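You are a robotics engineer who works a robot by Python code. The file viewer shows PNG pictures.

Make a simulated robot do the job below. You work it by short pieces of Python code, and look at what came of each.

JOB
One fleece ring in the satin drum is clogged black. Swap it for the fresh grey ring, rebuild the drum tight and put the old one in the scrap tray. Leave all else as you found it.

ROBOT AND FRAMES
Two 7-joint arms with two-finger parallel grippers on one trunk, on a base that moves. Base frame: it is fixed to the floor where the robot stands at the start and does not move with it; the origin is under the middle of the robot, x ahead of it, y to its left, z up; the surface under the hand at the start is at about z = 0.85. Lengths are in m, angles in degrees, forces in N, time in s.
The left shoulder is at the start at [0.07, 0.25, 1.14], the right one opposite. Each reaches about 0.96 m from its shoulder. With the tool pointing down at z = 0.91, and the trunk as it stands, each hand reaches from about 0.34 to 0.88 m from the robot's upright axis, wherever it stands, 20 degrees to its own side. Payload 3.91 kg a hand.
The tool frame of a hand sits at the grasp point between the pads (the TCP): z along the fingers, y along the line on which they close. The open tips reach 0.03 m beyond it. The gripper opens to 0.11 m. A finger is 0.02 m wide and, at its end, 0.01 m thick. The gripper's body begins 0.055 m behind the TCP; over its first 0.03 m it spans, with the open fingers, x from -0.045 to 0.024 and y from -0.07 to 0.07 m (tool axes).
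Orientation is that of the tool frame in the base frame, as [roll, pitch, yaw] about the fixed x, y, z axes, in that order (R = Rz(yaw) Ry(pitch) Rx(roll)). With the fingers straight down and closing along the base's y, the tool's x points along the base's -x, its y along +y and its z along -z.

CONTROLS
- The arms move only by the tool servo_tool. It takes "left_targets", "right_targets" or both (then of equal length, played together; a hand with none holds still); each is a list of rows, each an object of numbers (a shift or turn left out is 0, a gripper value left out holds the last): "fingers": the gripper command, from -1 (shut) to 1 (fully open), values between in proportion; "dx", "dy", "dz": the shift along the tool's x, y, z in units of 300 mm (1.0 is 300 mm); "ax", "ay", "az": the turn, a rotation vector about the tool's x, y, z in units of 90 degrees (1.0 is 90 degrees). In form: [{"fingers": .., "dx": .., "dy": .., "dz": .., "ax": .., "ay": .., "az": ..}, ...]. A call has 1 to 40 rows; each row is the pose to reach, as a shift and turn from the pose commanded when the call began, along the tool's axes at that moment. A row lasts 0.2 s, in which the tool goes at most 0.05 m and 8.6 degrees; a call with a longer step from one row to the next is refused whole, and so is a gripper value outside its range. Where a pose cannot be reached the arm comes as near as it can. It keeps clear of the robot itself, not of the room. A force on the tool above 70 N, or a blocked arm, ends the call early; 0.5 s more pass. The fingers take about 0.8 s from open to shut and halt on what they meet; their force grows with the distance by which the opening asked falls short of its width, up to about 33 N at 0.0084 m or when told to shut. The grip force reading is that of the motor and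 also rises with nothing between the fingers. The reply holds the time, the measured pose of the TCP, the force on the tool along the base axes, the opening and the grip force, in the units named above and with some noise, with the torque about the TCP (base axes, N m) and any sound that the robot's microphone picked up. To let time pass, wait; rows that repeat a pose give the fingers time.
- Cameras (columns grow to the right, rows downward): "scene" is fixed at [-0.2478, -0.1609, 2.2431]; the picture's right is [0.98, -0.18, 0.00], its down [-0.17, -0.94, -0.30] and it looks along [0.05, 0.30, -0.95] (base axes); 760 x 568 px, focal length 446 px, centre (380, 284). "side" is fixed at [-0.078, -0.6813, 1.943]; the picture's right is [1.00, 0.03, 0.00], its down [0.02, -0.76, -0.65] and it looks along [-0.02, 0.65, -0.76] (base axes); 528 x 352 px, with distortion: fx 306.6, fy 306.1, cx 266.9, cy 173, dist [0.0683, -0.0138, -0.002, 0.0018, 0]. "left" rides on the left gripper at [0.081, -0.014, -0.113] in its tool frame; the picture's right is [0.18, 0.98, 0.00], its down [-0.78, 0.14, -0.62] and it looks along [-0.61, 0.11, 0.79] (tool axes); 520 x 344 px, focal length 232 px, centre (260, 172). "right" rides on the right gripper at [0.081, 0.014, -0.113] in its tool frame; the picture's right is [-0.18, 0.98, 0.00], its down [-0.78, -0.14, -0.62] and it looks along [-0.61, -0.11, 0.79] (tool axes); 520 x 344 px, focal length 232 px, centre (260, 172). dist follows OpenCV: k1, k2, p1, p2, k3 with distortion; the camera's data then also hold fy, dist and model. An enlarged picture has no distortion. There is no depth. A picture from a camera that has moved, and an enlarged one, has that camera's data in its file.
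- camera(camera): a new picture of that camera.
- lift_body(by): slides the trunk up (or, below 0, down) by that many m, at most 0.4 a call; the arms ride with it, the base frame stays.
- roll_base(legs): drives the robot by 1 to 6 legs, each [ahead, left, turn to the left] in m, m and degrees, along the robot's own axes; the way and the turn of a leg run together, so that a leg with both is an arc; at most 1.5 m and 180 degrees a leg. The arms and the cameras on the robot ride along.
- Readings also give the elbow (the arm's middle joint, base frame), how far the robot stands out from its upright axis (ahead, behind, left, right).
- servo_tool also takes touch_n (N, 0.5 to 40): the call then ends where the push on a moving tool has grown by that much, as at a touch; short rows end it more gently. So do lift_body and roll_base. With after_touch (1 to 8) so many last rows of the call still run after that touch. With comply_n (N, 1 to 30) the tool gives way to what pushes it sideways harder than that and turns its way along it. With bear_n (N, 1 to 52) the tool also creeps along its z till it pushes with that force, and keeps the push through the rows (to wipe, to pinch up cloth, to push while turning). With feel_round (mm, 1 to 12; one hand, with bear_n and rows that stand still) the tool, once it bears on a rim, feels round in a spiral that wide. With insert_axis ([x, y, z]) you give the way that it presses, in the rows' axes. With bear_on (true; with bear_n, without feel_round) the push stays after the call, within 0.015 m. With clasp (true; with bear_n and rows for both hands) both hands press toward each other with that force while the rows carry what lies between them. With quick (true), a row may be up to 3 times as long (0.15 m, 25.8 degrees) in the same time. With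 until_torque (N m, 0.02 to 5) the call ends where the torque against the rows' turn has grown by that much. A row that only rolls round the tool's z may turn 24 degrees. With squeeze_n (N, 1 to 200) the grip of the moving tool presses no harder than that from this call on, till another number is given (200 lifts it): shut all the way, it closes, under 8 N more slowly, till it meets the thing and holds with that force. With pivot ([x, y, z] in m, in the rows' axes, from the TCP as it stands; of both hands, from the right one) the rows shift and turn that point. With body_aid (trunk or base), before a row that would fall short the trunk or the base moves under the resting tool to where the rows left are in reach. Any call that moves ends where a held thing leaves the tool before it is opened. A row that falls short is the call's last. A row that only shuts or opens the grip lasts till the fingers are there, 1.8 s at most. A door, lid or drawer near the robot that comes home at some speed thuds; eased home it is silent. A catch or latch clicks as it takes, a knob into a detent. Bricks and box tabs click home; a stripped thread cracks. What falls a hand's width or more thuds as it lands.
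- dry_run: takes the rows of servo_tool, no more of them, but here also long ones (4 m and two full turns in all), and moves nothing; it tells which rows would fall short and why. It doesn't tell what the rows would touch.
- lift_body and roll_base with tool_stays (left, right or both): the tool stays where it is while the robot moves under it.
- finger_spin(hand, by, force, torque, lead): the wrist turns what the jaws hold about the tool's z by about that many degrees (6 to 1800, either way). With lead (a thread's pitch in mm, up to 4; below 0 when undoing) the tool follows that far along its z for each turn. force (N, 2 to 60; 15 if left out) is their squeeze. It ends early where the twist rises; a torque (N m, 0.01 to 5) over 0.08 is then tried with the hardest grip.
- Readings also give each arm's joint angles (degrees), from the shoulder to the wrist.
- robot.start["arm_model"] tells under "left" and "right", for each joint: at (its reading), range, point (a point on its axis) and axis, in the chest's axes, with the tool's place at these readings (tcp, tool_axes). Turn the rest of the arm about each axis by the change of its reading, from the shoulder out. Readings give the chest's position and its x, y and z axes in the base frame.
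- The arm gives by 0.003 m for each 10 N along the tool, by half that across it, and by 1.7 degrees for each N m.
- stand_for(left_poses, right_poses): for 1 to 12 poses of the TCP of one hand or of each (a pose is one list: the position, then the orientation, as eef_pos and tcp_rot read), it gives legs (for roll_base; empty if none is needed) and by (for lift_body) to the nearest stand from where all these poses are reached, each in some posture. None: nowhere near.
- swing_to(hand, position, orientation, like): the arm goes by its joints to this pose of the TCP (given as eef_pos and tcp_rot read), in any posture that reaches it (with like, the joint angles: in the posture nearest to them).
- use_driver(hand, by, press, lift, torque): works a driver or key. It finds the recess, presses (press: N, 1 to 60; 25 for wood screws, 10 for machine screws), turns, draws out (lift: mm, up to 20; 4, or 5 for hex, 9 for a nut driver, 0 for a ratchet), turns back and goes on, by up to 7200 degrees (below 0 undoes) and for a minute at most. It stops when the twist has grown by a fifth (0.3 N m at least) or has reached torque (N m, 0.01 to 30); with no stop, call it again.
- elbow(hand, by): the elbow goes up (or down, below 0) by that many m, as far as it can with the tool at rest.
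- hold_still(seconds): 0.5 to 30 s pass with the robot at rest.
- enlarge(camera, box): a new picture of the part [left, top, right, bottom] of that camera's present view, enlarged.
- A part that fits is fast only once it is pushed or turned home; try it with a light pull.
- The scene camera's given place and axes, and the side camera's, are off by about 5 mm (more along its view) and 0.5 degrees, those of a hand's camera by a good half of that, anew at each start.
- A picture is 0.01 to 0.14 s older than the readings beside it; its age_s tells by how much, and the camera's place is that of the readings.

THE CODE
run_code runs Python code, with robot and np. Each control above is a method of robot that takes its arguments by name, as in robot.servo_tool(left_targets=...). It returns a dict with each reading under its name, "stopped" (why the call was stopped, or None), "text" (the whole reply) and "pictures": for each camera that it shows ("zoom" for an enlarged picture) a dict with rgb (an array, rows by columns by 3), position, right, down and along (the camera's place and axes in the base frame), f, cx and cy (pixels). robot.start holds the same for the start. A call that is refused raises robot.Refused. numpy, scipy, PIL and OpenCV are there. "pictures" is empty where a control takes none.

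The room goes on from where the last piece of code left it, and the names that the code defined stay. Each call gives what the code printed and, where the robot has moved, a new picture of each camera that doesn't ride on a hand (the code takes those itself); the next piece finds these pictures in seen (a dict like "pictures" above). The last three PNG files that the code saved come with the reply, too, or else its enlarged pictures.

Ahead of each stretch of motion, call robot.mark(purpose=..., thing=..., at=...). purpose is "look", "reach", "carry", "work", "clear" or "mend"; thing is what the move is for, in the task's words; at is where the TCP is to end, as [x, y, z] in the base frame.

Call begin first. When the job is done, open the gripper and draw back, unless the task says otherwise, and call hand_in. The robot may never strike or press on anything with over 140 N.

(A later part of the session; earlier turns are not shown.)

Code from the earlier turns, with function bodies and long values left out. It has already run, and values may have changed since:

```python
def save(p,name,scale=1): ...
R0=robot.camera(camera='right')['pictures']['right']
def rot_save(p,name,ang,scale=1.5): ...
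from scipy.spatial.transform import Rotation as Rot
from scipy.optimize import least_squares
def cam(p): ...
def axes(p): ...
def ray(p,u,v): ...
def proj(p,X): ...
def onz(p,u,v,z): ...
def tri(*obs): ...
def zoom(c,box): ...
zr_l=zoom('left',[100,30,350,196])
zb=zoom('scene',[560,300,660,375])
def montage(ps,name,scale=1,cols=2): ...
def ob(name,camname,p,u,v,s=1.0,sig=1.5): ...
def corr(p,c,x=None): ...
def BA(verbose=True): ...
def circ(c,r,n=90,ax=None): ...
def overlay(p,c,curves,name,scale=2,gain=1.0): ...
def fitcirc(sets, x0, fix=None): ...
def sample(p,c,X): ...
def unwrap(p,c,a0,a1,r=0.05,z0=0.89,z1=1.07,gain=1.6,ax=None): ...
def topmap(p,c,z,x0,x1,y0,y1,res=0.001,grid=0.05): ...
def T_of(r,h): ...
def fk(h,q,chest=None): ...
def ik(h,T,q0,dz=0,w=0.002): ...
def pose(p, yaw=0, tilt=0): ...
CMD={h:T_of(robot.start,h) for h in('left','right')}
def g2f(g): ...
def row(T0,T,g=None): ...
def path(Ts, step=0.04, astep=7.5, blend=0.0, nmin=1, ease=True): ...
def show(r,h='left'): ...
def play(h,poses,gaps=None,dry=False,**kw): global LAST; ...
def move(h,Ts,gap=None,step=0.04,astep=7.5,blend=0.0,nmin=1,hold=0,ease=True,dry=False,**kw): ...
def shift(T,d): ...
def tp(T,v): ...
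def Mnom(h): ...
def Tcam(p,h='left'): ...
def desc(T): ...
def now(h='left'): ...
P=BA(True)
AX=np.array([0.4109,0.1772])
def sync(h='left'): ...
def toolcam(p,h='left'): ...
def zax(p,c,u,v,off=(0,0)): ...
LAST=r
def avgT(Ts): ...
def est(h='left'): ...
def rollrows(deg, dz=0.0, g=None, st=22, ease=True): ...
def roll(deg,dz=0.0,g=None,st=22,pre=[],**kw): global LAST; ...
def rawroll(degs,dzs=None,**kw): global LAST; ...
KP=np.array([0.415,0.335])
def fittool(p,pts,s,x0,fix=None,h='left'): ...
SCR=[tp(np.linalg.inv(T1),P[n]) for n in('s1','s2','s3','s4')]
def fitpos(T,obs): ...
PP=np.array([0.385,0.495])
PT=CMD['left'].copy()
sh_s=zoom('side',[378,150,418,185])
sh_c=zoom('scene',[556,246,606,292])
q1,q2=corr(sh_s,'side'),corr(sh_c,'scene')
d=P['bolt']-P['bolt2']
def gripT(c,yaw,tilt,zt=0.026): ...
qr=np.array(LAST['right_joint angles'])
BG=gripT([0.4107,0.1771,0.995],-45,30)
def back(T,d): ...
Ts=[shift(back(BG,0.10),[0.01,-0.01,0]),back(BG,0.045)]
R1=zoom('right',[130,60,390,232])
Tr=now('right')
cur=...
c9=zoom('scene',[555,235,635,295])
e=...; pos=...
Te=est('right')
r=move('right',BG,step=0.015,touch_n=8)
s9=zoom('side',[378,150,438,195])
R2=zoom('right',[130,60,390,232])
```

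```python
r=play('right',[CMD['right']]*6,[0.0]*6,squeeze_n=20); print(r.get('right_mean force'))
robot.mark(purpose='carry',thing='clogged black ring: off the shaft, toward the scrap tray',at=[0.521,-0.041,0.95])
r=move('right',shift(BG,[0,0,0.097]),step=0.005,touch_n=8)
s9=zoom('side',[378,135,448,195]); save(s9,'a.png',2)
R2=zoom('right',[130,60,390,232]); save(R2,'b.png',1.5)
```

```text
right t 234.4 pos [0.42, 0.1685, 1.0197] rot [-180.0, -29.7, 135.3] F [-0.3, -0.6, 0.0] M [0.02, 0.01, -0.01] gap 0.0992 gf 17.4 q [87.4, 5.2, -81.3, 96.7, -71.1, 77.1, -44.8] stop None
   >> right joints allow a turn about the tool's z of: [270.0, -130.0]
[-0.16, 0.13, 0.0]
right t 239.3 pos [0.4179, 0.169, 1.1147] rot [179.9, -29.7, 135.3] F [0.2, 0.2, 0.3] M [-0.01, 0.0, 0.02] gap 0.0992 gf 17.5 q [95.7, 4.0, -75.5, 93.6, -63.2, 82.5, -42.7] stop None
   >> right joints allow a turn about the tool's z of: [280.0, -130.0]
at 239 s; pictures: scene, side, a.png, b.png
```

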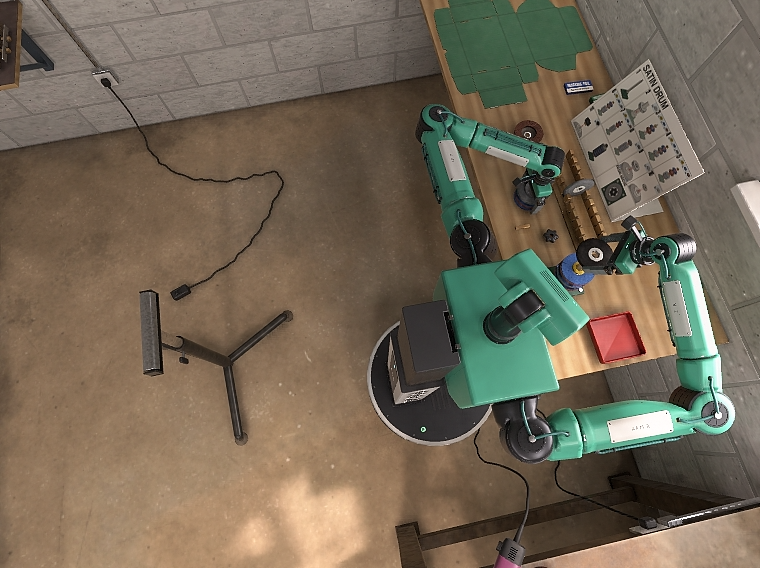

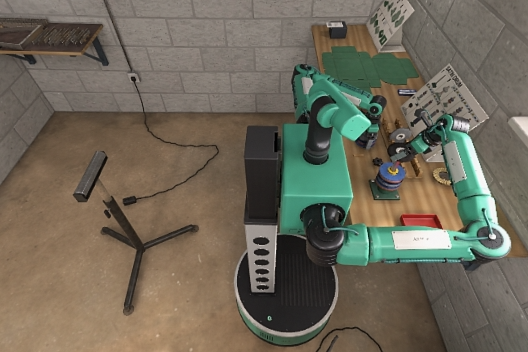

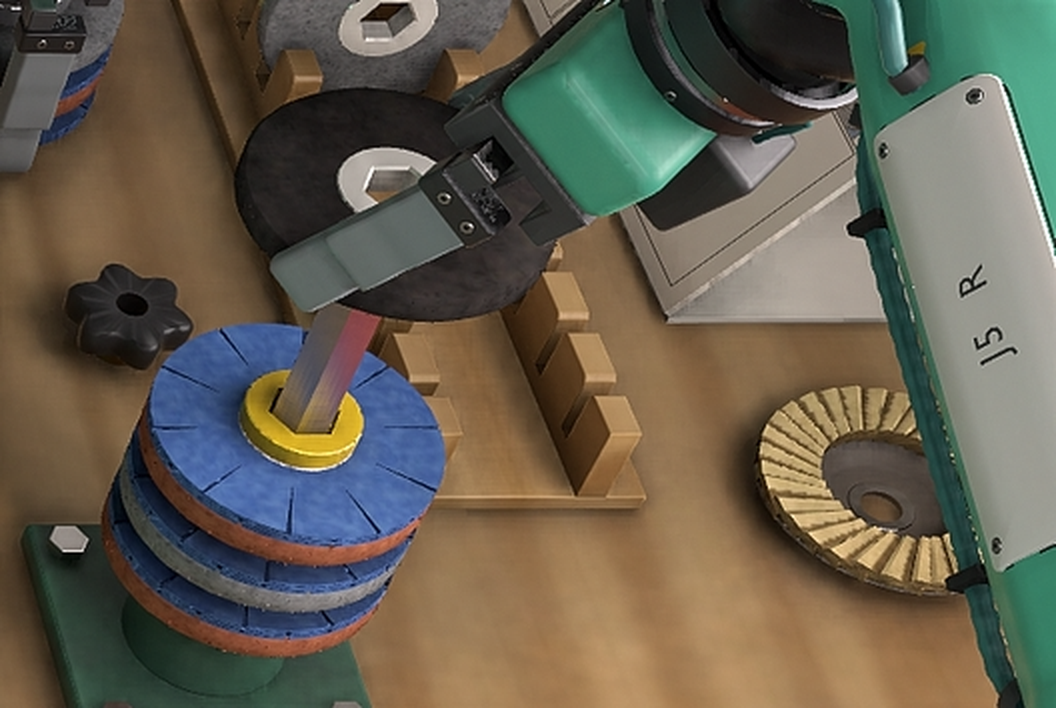

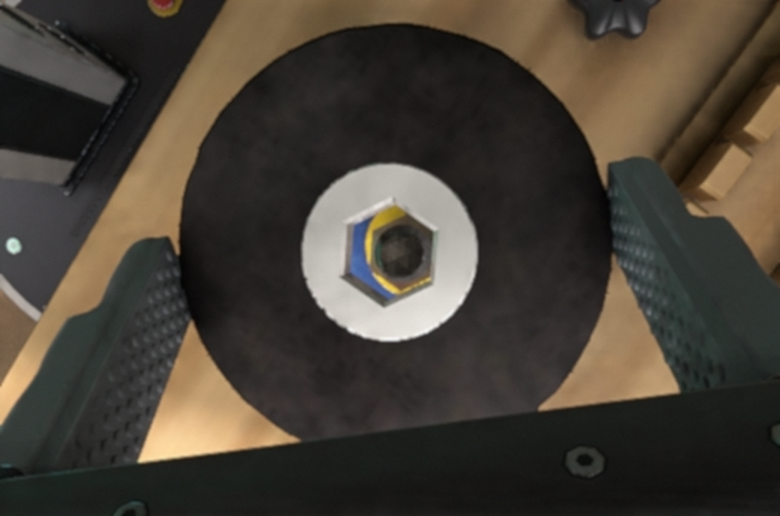

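```python
qb=corr(zb,'scene')
TC=np.array([onz(qb,u-760,v,0.8805) for u,v in [(1294,92),(1412,406),(1104,476),(986,152)]]); print(TC,TC.mean(0))
TRAY=TC.mean(0)[:2]
Ts=[shift(CMD['right'],[0.012,-0.022,0.006]),gripT([0.47,0.055,1.075],-45,30),gripT([*TRAY,0.98],-45,30),gripT([*TRAY,0.915],-45,30)]
robot.mark(purpose='carry',thing='clogged black ring: to the scrap tray',at=[float(x) for x in Ts[-1][:3,3]])
r=move('right',Ts,blend=0.9,step=0.035)
f_s=zoom('side',[384,121,416,149]); f_c=zoom('scene',[558,172,600,204]); f_l=robot.camera(camera='left')['pictures']['left']
save(f_s,'a.png',2.5);save(f_c,'b.png',1.6);save(f_l,'c.png',2)
```

```text
[[ 0.5774  0.035   0.8805]
 [ 0.5792 -0.0976  0.8805]
 [ 0.4482 -0.1022  0.8805]
 [ 0.444   0.0336  0.8805]] [ 0.5122 -0.0328  0.8805]
right t 242.1 pos [0.5184, -0.0417, 0.9384] rot [179.9, -29.7, 135.3] F [0.1, 0.5, -0.4] M [0.01, -0.01, 0.02] gap 0.0992 gf 17.9 q [77.7, 31.0, -79.6, 98.8, -72.3, 84.4, -68.9] stop None
   >> right joints allow a turn about the tool's z of: [280.0, -100.0]
at 242 s; pictures: scene, side, a.png, b.png, c.png
```

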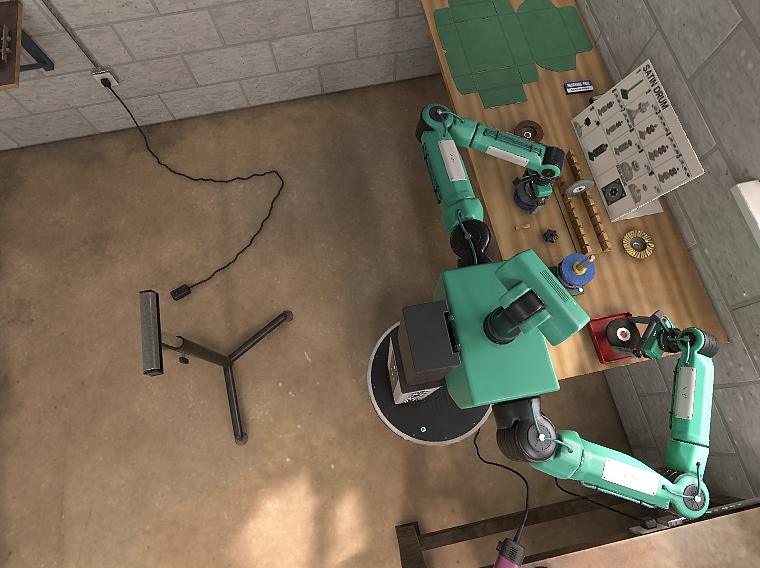

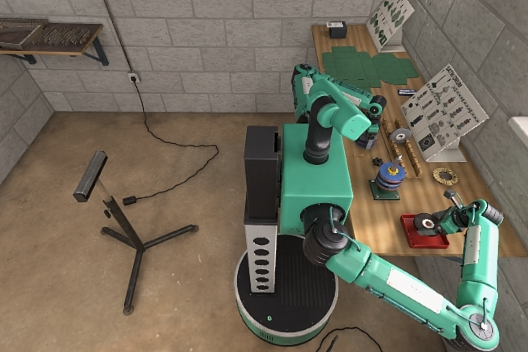

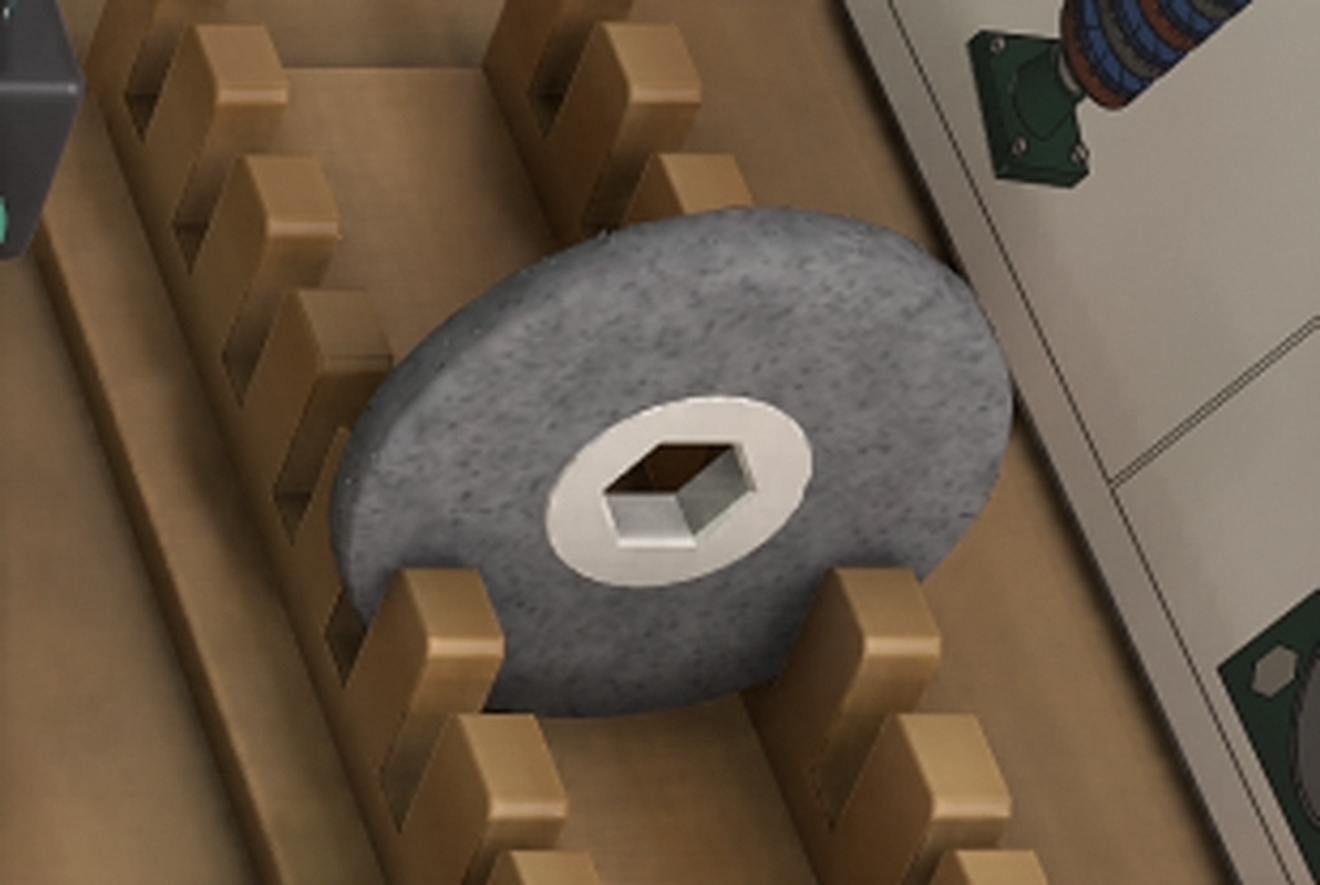

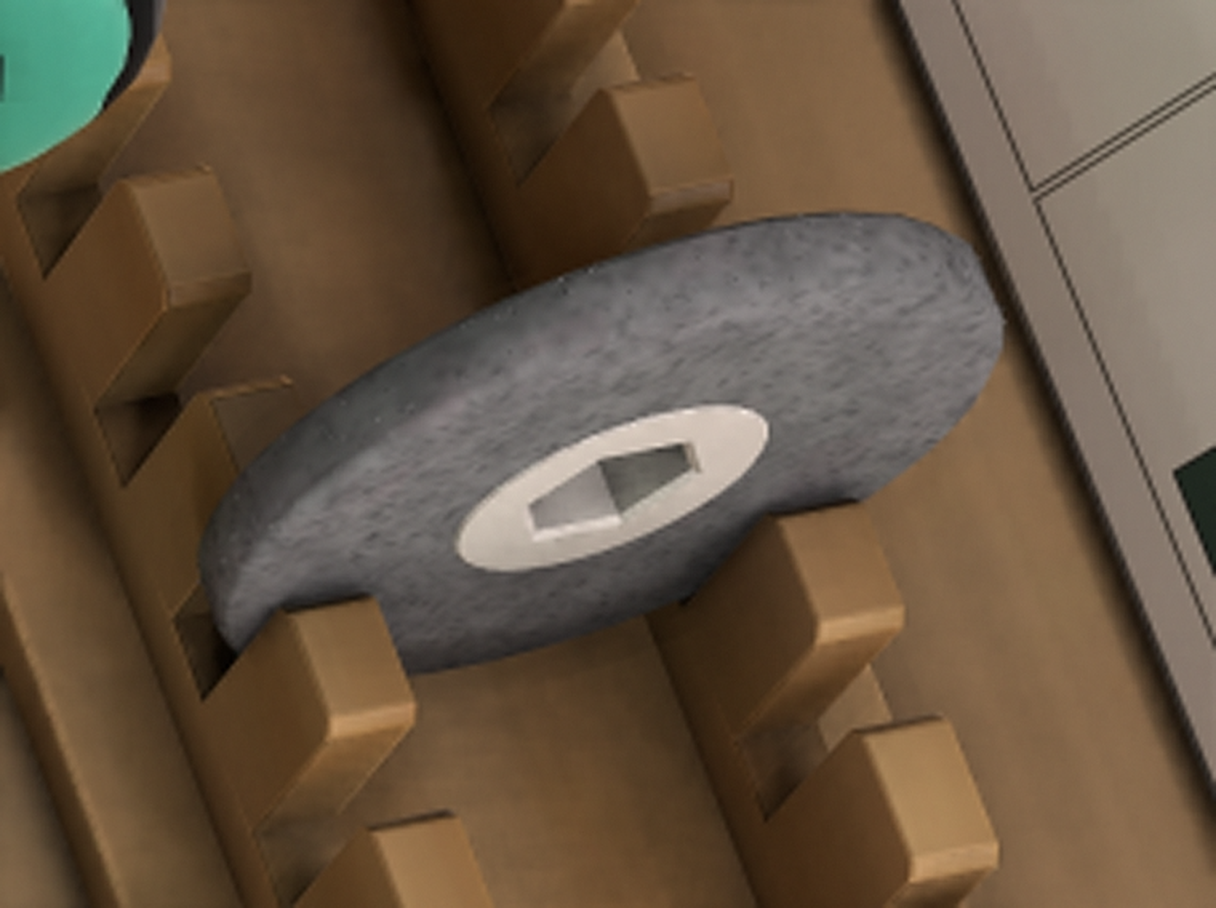

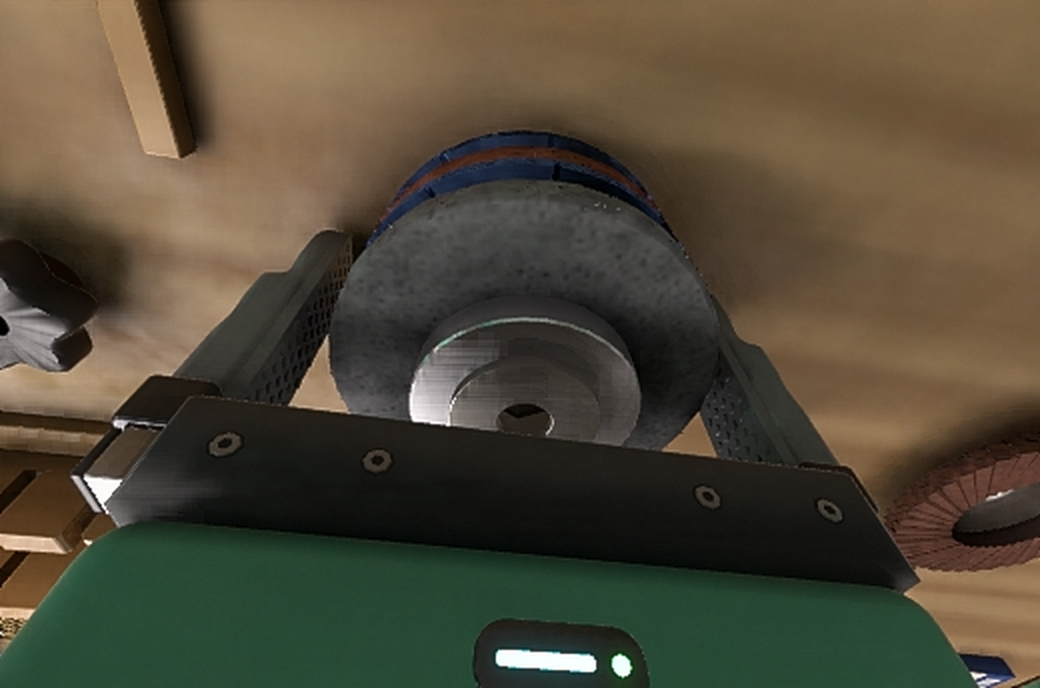

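```python
def onplane(q,u,v,c,n):
    o,d=ray(q,u,v); return o+d*((c-o)@n)/(d@n)
def ringframe(x):
    # columns: e1 (hex corner), e2, n (out of the seen face, about -y)
    R=Rot.from_euler('z',x[3]).as_matrix()@Rot.from_euler('x',np.pi/2+x[4]).as_matrix()@Rot.from_euler('z',x[5]).as_matrix(); return x[:3],R
sets=[(corr(f_s,'side'),2.5,[(546,520),(560,470),(620,421),(725,396),(790,416),(813,462),(795,510),(730,563),(640,587),(570,567)],[(757,489),(740,441),(654,441),(602,490),(617,549),(698,549)]),
      (corr(f_c,'scene'),1.6,[(457,545),(490,495),(580,442),(660,412),(730,404),(769,430),(740,477),(650,532),(570,561),(500,571)],[(701,469),(691,441),(599,459),(527,507),(534,542),(621,524)])]
def resf(x):
    c,R=ringframe(x);o=[]
    cc=c+0.02*(np.outer(np.cos(np.linspace(0,6.2832,720)),R[:,0])+np.outer(np.sin(np.linspace(0,6.2832,720)),R[:,1]))
    for q,s,hub,hx in sets:
        uv=proj(q,cc)*s
        for pt in hub:
            d=np.linalg.norm(uv-pt,axis=1);i=d.argmin();t=uv[(i+1)%720]-uv[i-1];t/=np.linalg.norm(t);w=np.array(pt)-uv[i];o.append(t[0]*w[1]-t[1]*w[0])
        for k,pt in enumerate(hx):
            o+=list(proj(q,c+x[6]*(np.cos(k*np.pi/3)*R[:,0]+np.sin(k*np.pi/3)*R[:,1]))[0]*s-pt)
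    return o
S=least_squares(resf,[.537,.465,.91,.02,0,0,.012],x_scale=[.001]*3+[.02]*3+[.001]); print(S.x[:3],np.degrees(S.x[3:6]),S.x[6],np.round(S.fun,1))
FC,FR=ringframe(S.x); n=FR[:,2]; print(n)
cur=[circ(FC-n*0.001,.049,ax=n),circ(FC-n*0.009,.049,ax=n),circ(FC,.02,ax=n)]
overlay(f_s,'side',cur,'a.png',2);overlay(f_c,'scene',cur,'b.png',1.3);overlay(zr_l,'left',cur,'c.png',2.5)
```

```text
[0.5367 0.4661 0.9103] [ 2.2334 -0.8049  0.3974] 0.012308479300920517 [-1.9  2.7  0.7 -1.8 -1.8 -1.  -1.2 -1.8 -1.3 -2.6  0.9  2.1 -0.1 -1.4  6.2 -0.2 -2.7  3.4  1.  -4.8 -1.1 -5.9 -2.9  0.8 -0.   1.7  1.  -0.8  0.6 -0.7 -1.2
 -1.8 -0.6  2.1 -1.4 -2.6  0.7 -1.8 -5.1  1.5 -0.2 -1.5  1.5 -2. ]
[ 0.039  -0.9991  0.014 ]
at 242 s; pictures: a.png, b.png, c.png
```

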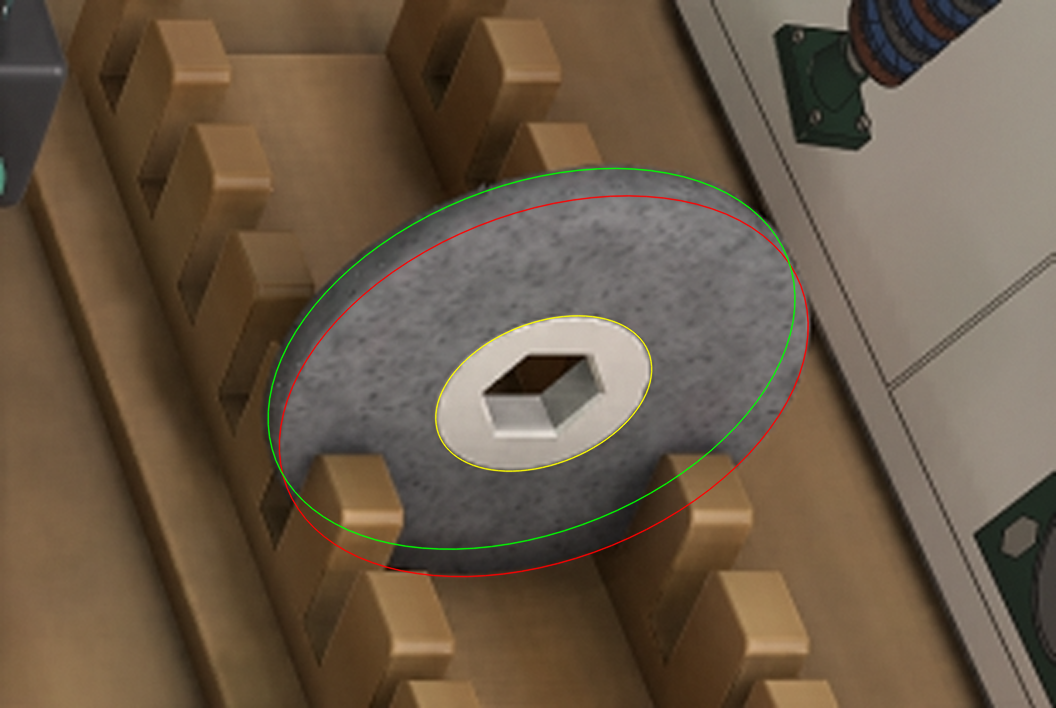

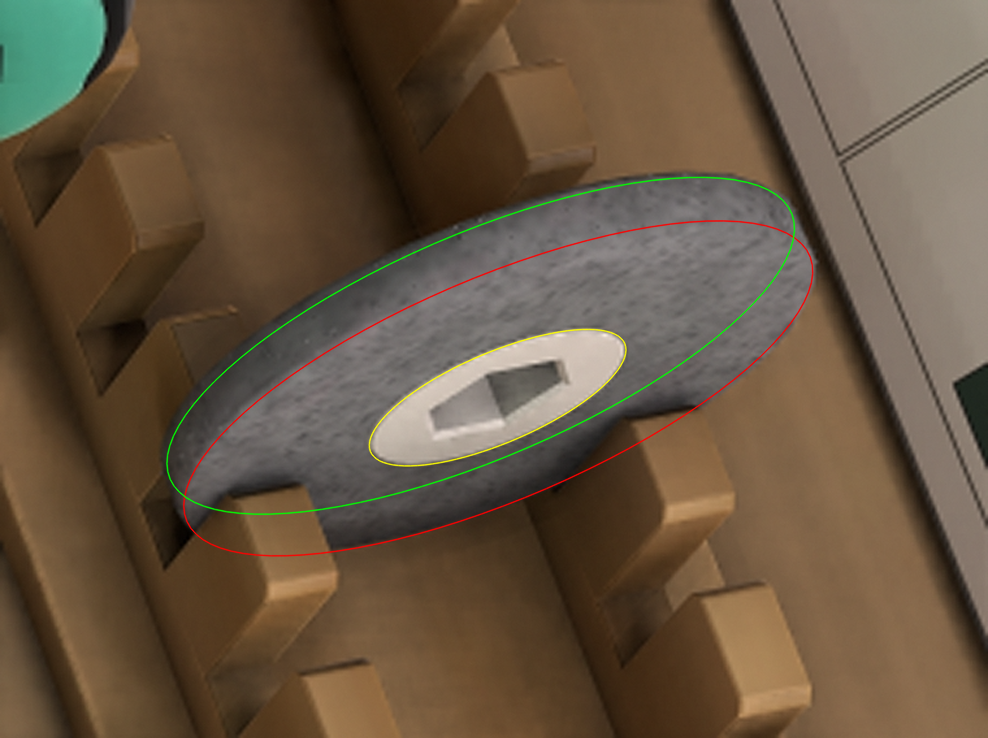

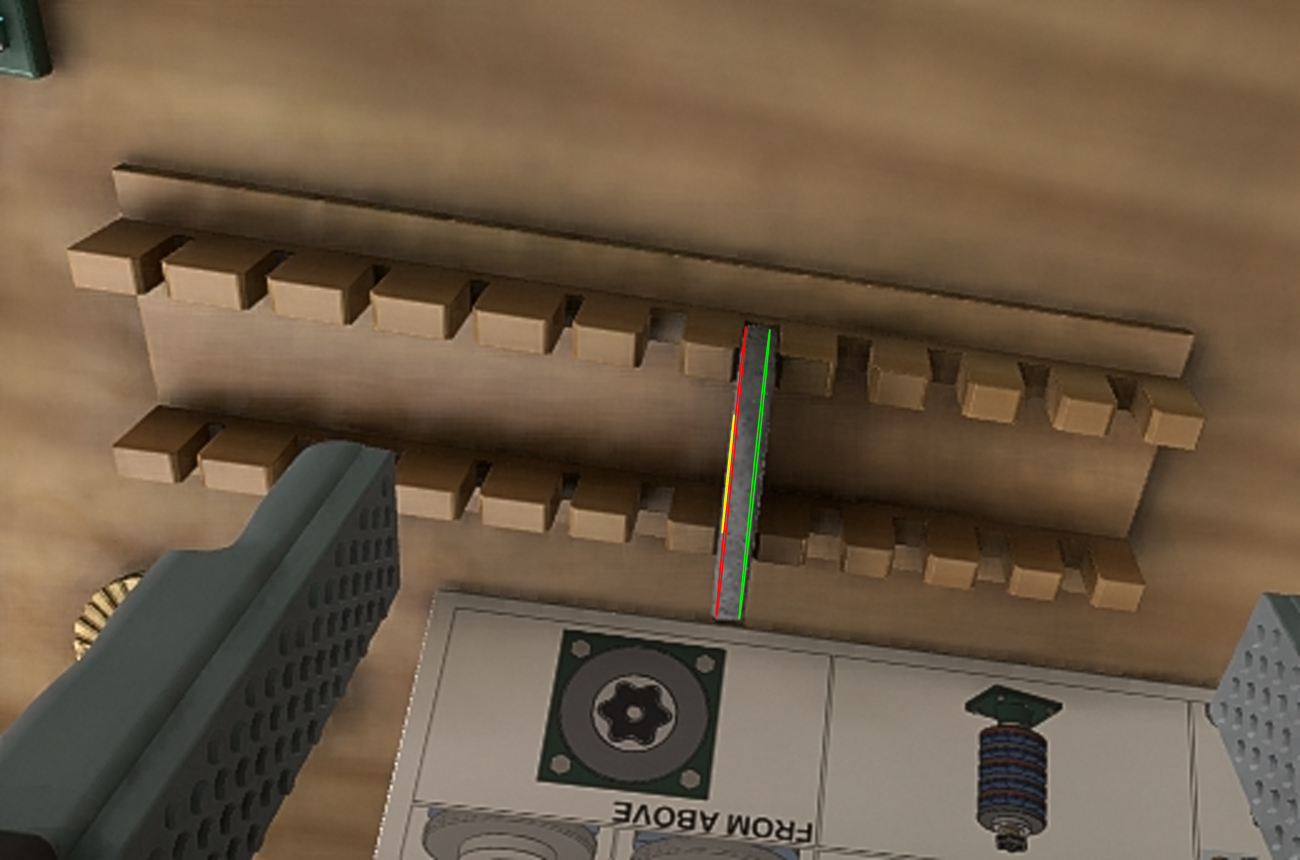

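```python
FM=FC-n*0.0052
FG=gripT(FM,91.9,-50,0.023)
def boxpts(x,y,z,n=4): 
    return np.array(np.meshgrid(np.linspace(*x,n),np.linspace(*y,2*n),np.linspace(*z,n))).reshape(3,-1).T
def handpts(g):
    return dict(fing=np.vstack([boxpts((-.011,.011),(s*g/2,s*(g/2+.014)),(-.055,.03)) for s in(1,-1)]),body=boxpts((-.045,.026),(-.075,.075),(-.115,-.055)),cam=boxpts((.065,.11),(-.035,.008),(-.15,-.10)),wrist=boxpts((-.045,.045),(-.045,.045),(-.23,-.115)))
def dcyl(X,c,r,z0,z1):
    a=np.hypot(X[:,0]-c[0],X[:,1]-c[1])-r; b=np.maximum(z0-X[:,2],X[:,2]-z1)
    return np.where((a>0)&(b>0),np.hypot(a,b),np.maximum(a,b))
def dbox(X,lo,hi):
    d=np.maximum(np.array(lo)-X,X-np.array(hi)); return np.where((d>0).any(1),np.linalg.norm(np.maximum(d,0),axis=1),d.max(1))
OB=dict(shaft=lambda X:dcyl(X,AX,.011,.85,1.077),drum=lambda X:dcyl(X,AX,.05,.85,.98),pack=lambda X:np.minimum(dcyl(X,PP,.05,.85,.902),dcyl(X,PP,.028,.85,.915)),knob=lambda X:dcyl(X,KP,.026,.85,.875),
 teeth=lambda X:dbox(X,[.494,.25,.85],[.581,.63,.897]),fresh=lambda X:dcyl(X[:,[0,2,1]],FM[[0,2]],.05,FM[1]-.006,FM[1]+.006),card=lambda X:np.where(X[:,1]>.33,(0.636-X[:,0])*.866+(X[:,2]-.854)*.5,1),table=lambda X:X[:,2]-.85)
def clear(ps,g=0.11,extra=None,skip=()):
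    H=handpts(g)
    if extra is not None: H['held']=extra
    out={}
    for i,T in enumerate(ps):
        for a,pt in H.items():
            X=pt@T[:3,:3].T+T[:3,3]
            for b,f in OB.items():
                if b in skip: continue
                d=f(X).min()
                if d<0.03 and d<out.get((a,b),(1,))[0]: out[(a,b)]=(round(float(d),4),i)
    print(out)
Ts=[shift(PT,[0,0,0.075]),pose([0.42,0.45,1.02],25,-12),pose([0.51,0.385,1.015],75,-40),back(FG,0.085),back(FG,0.05)]
ps=path([CMD['left']]+Ts,blend=0.7); print(len(ps)); print(np.array([p[:3,3] for p in ps]))
clear(ps); clear(path([back(FG,0.05),FG],step=0.005))
play('left',ps+[FG,shift(FG,[0,0,.07]),gripT([0.5,0.36,1.08],91.5,-5),gripT([*AX,1.1],91.5,39),gripT([*AX,0.995],91.5,39)],dry=True)
```

```text
19
[[0.385  0.495  0.8941]
 [0.3853 0.4946 0.9207]
 [0.3881 0.4911 0.9532]
 [0.3953 0.4818 0.975 ]
 [0.4045 0.47   0.9921]
 [0.414  0.4582 1.0077]
 [0.4242 0.4477 1.0172]
 [0.4355 0.4388 1.019 ]
 [0.4471 0.4304 1.0185]
 [0.4587 0.4221 1.0179]
 [0.4703 0.4137 1.0172]
 [0.4819 0.4053 1.0166]
 [0.4935 0.397  1.0158]
 [0.505  0.3898 1.0137]
 [0.5162 0.3866 1.0063]
 [0.5269 0.3877 0.994 ]
 [0.5353 0.3952 0.9783]
 [0.5378 0.4083 0.9639]
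 [0.5383 0.4154 0.9572]]
{('fing', 'pack'): (0.0047, 1), ('fing', 'table'): (0.0141, 0), ('fing', 'fresh'): (0.0244, 18)}
{('fing', 'fresh'): (0.0048, 10), ('fing', 'teeth'): (0.0105, 12), ('cam', 'teeth'): (0.0081, 12)}
every row is in reach
at 242 s; pictures: scene, side
```

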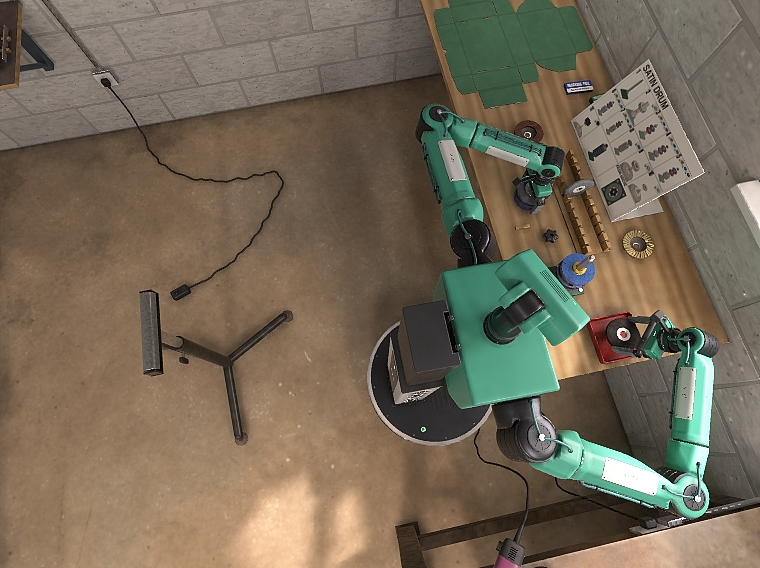

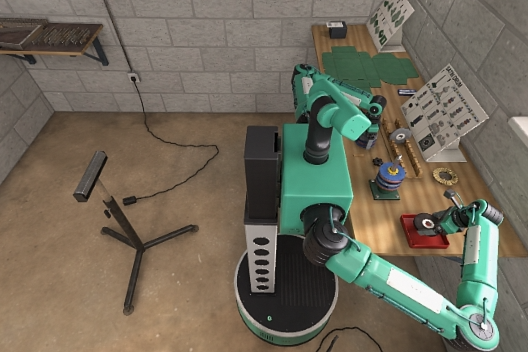

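```python
FG=gripT(FM,91.9,-47,0.023)
Ts=[shift(PT,[0,0,0.095]),pose([0.42,0.45,1.025],25,-12),pose([0.51,0.39,1.02],75,-38),back(FG,0.085),back(FG,0.05)]
ps=[shift(PT,[0,0,z]) for z in(0.006,0.02)]+path([shift(PT,[0,0,0.02])]+Ts,blend=0.6,step=0.032)[1:]
print(np.array([p[:3,3] for p in ps[:6]])); clear(ps); clear([FG])
robot.mark(purpose='reach',thing='fresh grey ring in the rack',at=[float(x) for x in FG[:3,3]])
r=play('left',ps)
print(desc(CMD['left']),desc(now()),desc(T_of(r,'left')))
F1=zoom('left',[140,70,380,229]); Tn=now()
cur=[circ(FC,.02,ax=n),circ(FC-n*0.001,.049,ax=n),np.array([FC+0.0123*(np.cos(k*np.pi/3)*FR[:,0]+np.sin(k*np.pi/3)*FR[:,1]) for k in range(7)])]+[np.array([tp(Tn,[x,s*.055,.03]) for x in(-.01,.01)]) for s in(1,-1)]
overlay(F1,'left',cur,'a.png',2.5)
s10=zoom('side',[370,115,440,170]); overlay(s10,'side',cur,'b.png',2)
```

```text
[[0.385  0.495  0.8884]
 [0.385  0.495  0.9024]
 [0.385  0.495  0.9328]
 [0.3858 0.494  0.9617]
 [0.3905 0.4879 0.9827]
 [0.399  0.477  0.9964]]
{('fing', 'pack'): (0.0051, 0), ('fing', 'table'): (0.0084, 0), ('body', 'pack'): (0.0284, 0), ('fing', 'fresh'): (0.0235, 20)}
{('fing', 'teeth'): (0.0105, 0), ('fing', 'fresh'): (0.0053, 0), ('cam', 'teeth'): (0.0167, 0)}
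left t 246.7 pos [0.5388, 0.4182, 0.9623] rot [-179.9, 46.7, -88.3] F [-0.2, -1.0, 0.3] M [0.01, 0.03, 0.0] gap 0.1098 gf 0.1 q [108.7, 51.8, -121.2, 110.7, 69.7, -110.4, 146.4] stop None
   >> left joints allow a turn about the tool's z of: [320.0, -20.0]
(array([0.5382, 0.4179, 0.9601]), array([  0. , -47. ,  91.9])) (array([0.5391, 0.4192, 0.9618]), array([ -0.07, -46.82,  91.66])) (array([0.5388, 0.4182, 0.9623]), array([ -0.1, -46.7,  91.7]))
at 247 s; pictures: scene, side, a.png, b.png
```

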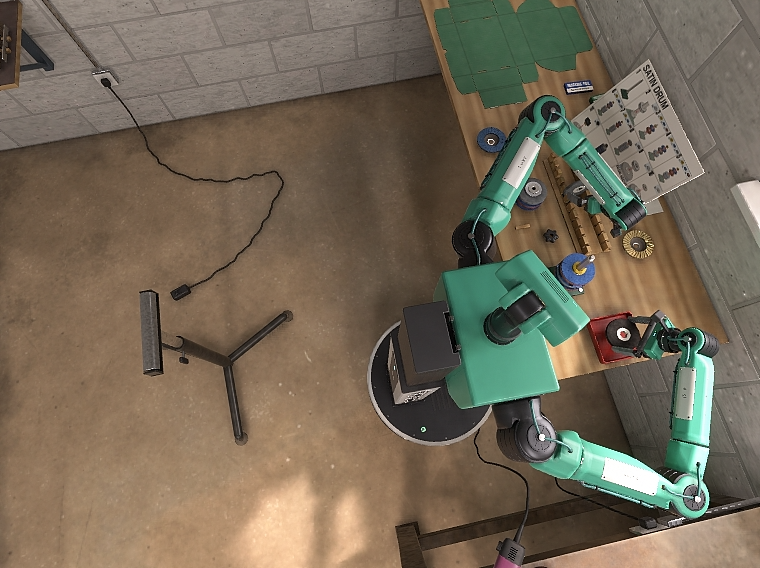

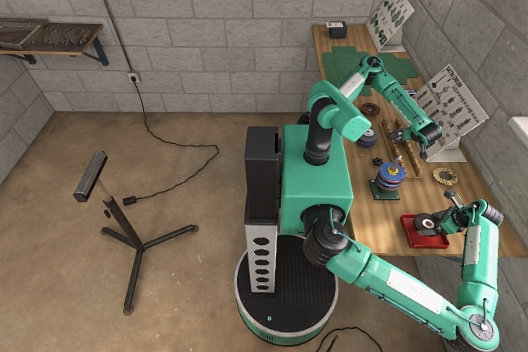

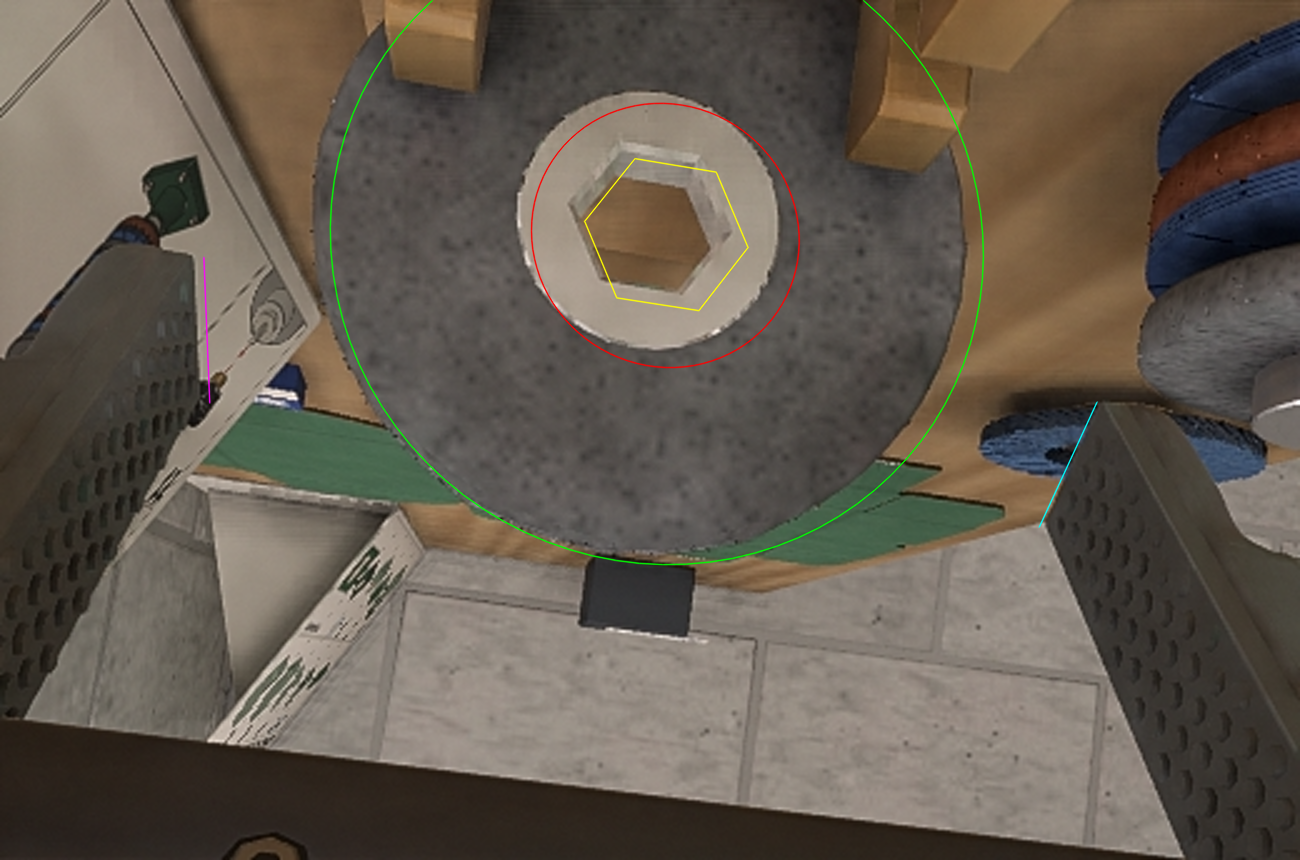

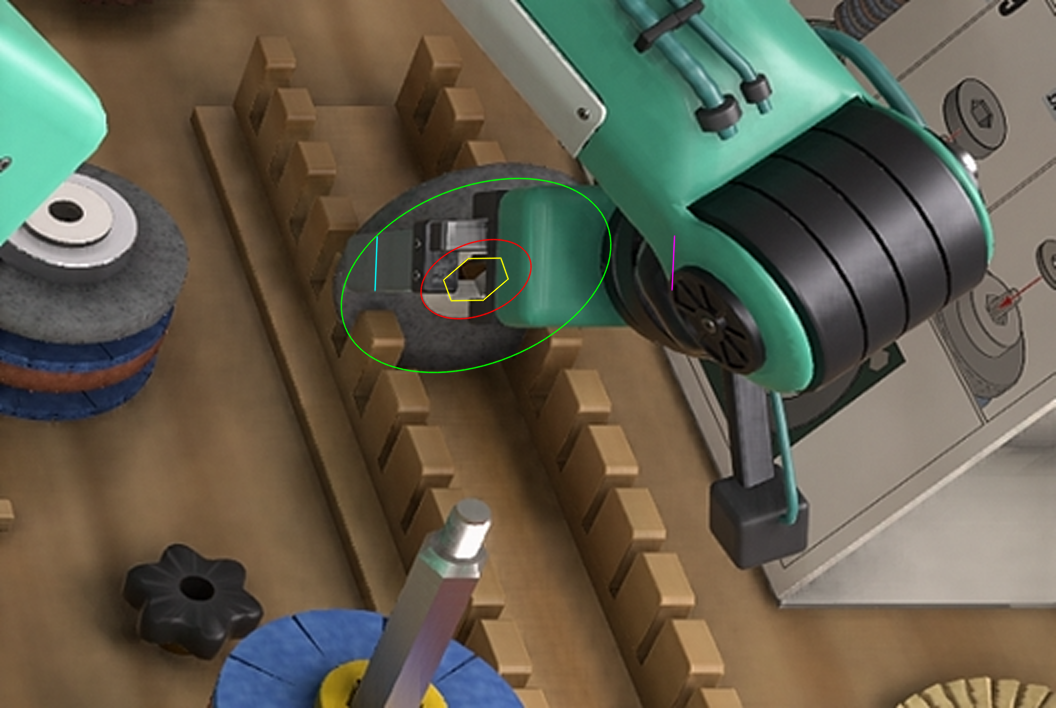

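```python
def fitring_tool(p,s,hub,hx,R0,c0,h='left',tiltsig=1.0):
    q=toolcam(p,h)
    def fr(x): return x[:3],R0@Rot.from_rotvec(x[3:6]).as_matrix()
    def res(x):
        c,R=fr(x);o=[]
        for u,v in hub: o.append((np.linalg.norm(onplane(q,u/s,v/s,c,R[:,2])-c)-0.02)*1e3/0.15)
        for u,v in hx:
            d=R.T@(onplane(q,u/s,v/s,c,R[:,2])-c); k=np.round(np.arctan2(d[1],d[0])/(np.pi/3))*np.pi/3
            o+=list((d[:2]-x[6]*np.array([np.cos(k),np.sin(k)]))*1e3/0.25)
        return o+list(np.degrees(x[3:5])/tiltsig)
    S=least_squares(res,[*c0,0,0,0,.0123],x_scale=[.001]*3+[.02]*3+[.001]); print(S.x[:3],np.degrees(S.x[3:6]).round(2),S.x[6].round(4),np.round(S.fun,1))
    return fr(S.x)
Te=est(); Ti=np.linalg.inv(Te)
c,R=fitring_tool(F1,2.5,[(517,210),(540,145),(590,104),(650,92),(720,112),(765,160),(779,225),(760,290),(715,334),(655,349),(585,330),(535,278)],[(567,205),(619,141),(700,153),(731,232),(682,296),(598,282)],Ti[:3,:3]@FR,tp(Ti,FC))
print(tp(Te,c),FC)
CMD['left']=Te.copy(); CMD['left'][:3,3]+=0.8*(FC-tp(Te,c)); print(desc(CMD['left']))
```

```text
[ 0.0049 -0.0012  0.0753] [-0.43  1.15 -0.42] 0.0128 [ 1.1 -0.1 -1.2 -1.4  1.1  1.5 -1.1 -0.7  1.1  0.6 -0.1 -0.8 -0.1 -0.1 -0.2 -0.5  0.8 -1.4  1.1  0.2  0.   0.1  0.5 -0.4 -0.4  1.2]
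[0.5387 0.4702 0.9069] [0.5367 0.4661 0.9103]
(array([0.5373, 0.4154, 0.9648]), array([ -0.09, -46.76,  91.68]))
at 247 s; pictures: none, as the robot has not moved
```

```python
CMD['left']=shift(Te,[-0.0018,-0.002,0.0028])
r=move('left',FG,step=0.014,touch_n=6)
print(desc(now()))
F2=zoom('left',[140,90,380,249]); save(F2,'a.png',2)
```

```text
left t 249.4 pos [0.5386, 0.4555, 0.9241] rot [-180.0, 47.1, -87.9] F [-0.7, 0.5, 0.2] M [-0.02, 0.02, -0.03] gap 0.1098 gf 0.0 q [105.7, 54.7, -124.1, 108.7, 64.6, -105.9, 144.8] stop None
   >> left joints allow a turn about the tool's z of: [320.0, -30.0]
(array([0.5388, 0.4553, 0.9246]), array([ -0.11, -47.03,  92.03]))
at 249 s; pictures: scene, side, a.png
```

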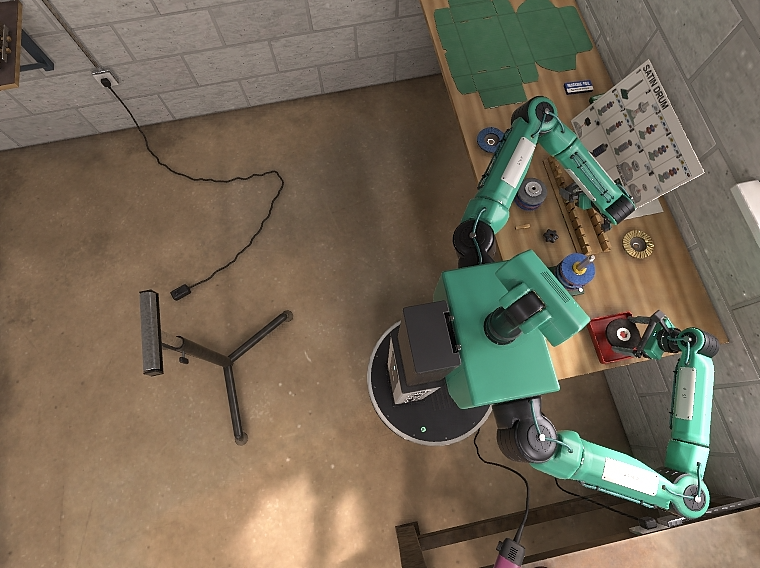

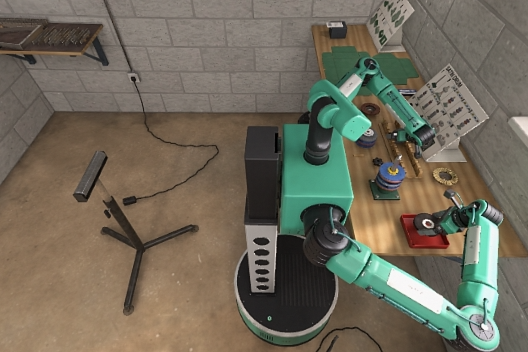

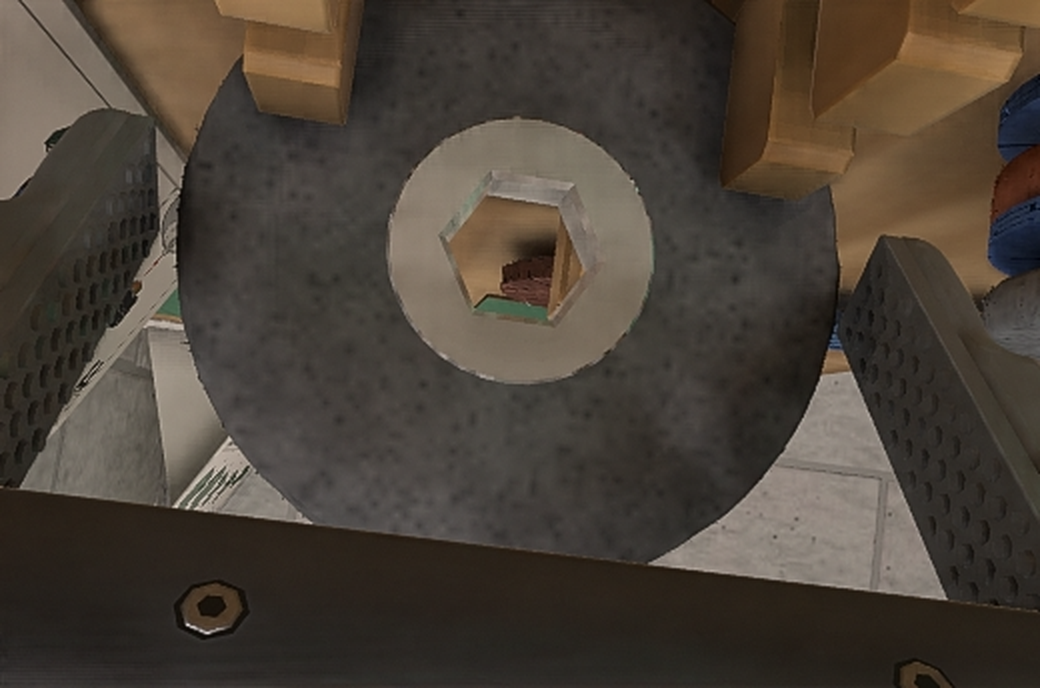

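```python
r=play('left',[CMD['left']]*6,[0.0]*6,squeeze_n=25); print(r.get('left_mean force'))
robot.mark(purpose='carry',thing='fresh grey ring: onto the shaft',at=[0.411,0.1925,1.012])
r=move('left',shift(FG,[0,0.0005,0.05]),step=0.005,touch_n=6)
F3=zoom('left',[140,90,380,249]); save(F3,'a.png',2.5)
s10=zoom('side',[370,110,440,165]); save(s10,'b.png',2)
```

```text
left t 251.2 pos [0.5388, 0.4558, 0.9238] rot [-180.0, 47.1, -88.0] F [0.8, 0.0, 1.2] M [0.0, -0.02, -0.02] gap 0.0984 gf 22.8 q [105.7, 54.8, -124.0, 108.6, 64.6, -105.9, 144.6] stop None
   >> left joints allow a turn about the tool's z of: [320.0, -30.0]
[0.3, 0.09, 0.65]
left t 254.3 pos [0.5386, 0.4542, 0.9743] rot [179.8, 47.0, -88.1] F [-0.7, -0.8, -0.4] M [0.03, -0.02, 0.0] gap 0.0984 gf 22.9 q [111.1, 56.0, -122.6, 110.1, 67.4, -109.8, 141.4] stop None
   >> left joints allow a turn about the tool's z of: [310.0, -30.0]
at 254 s; pictures: scene, side, a.png, b.png
```

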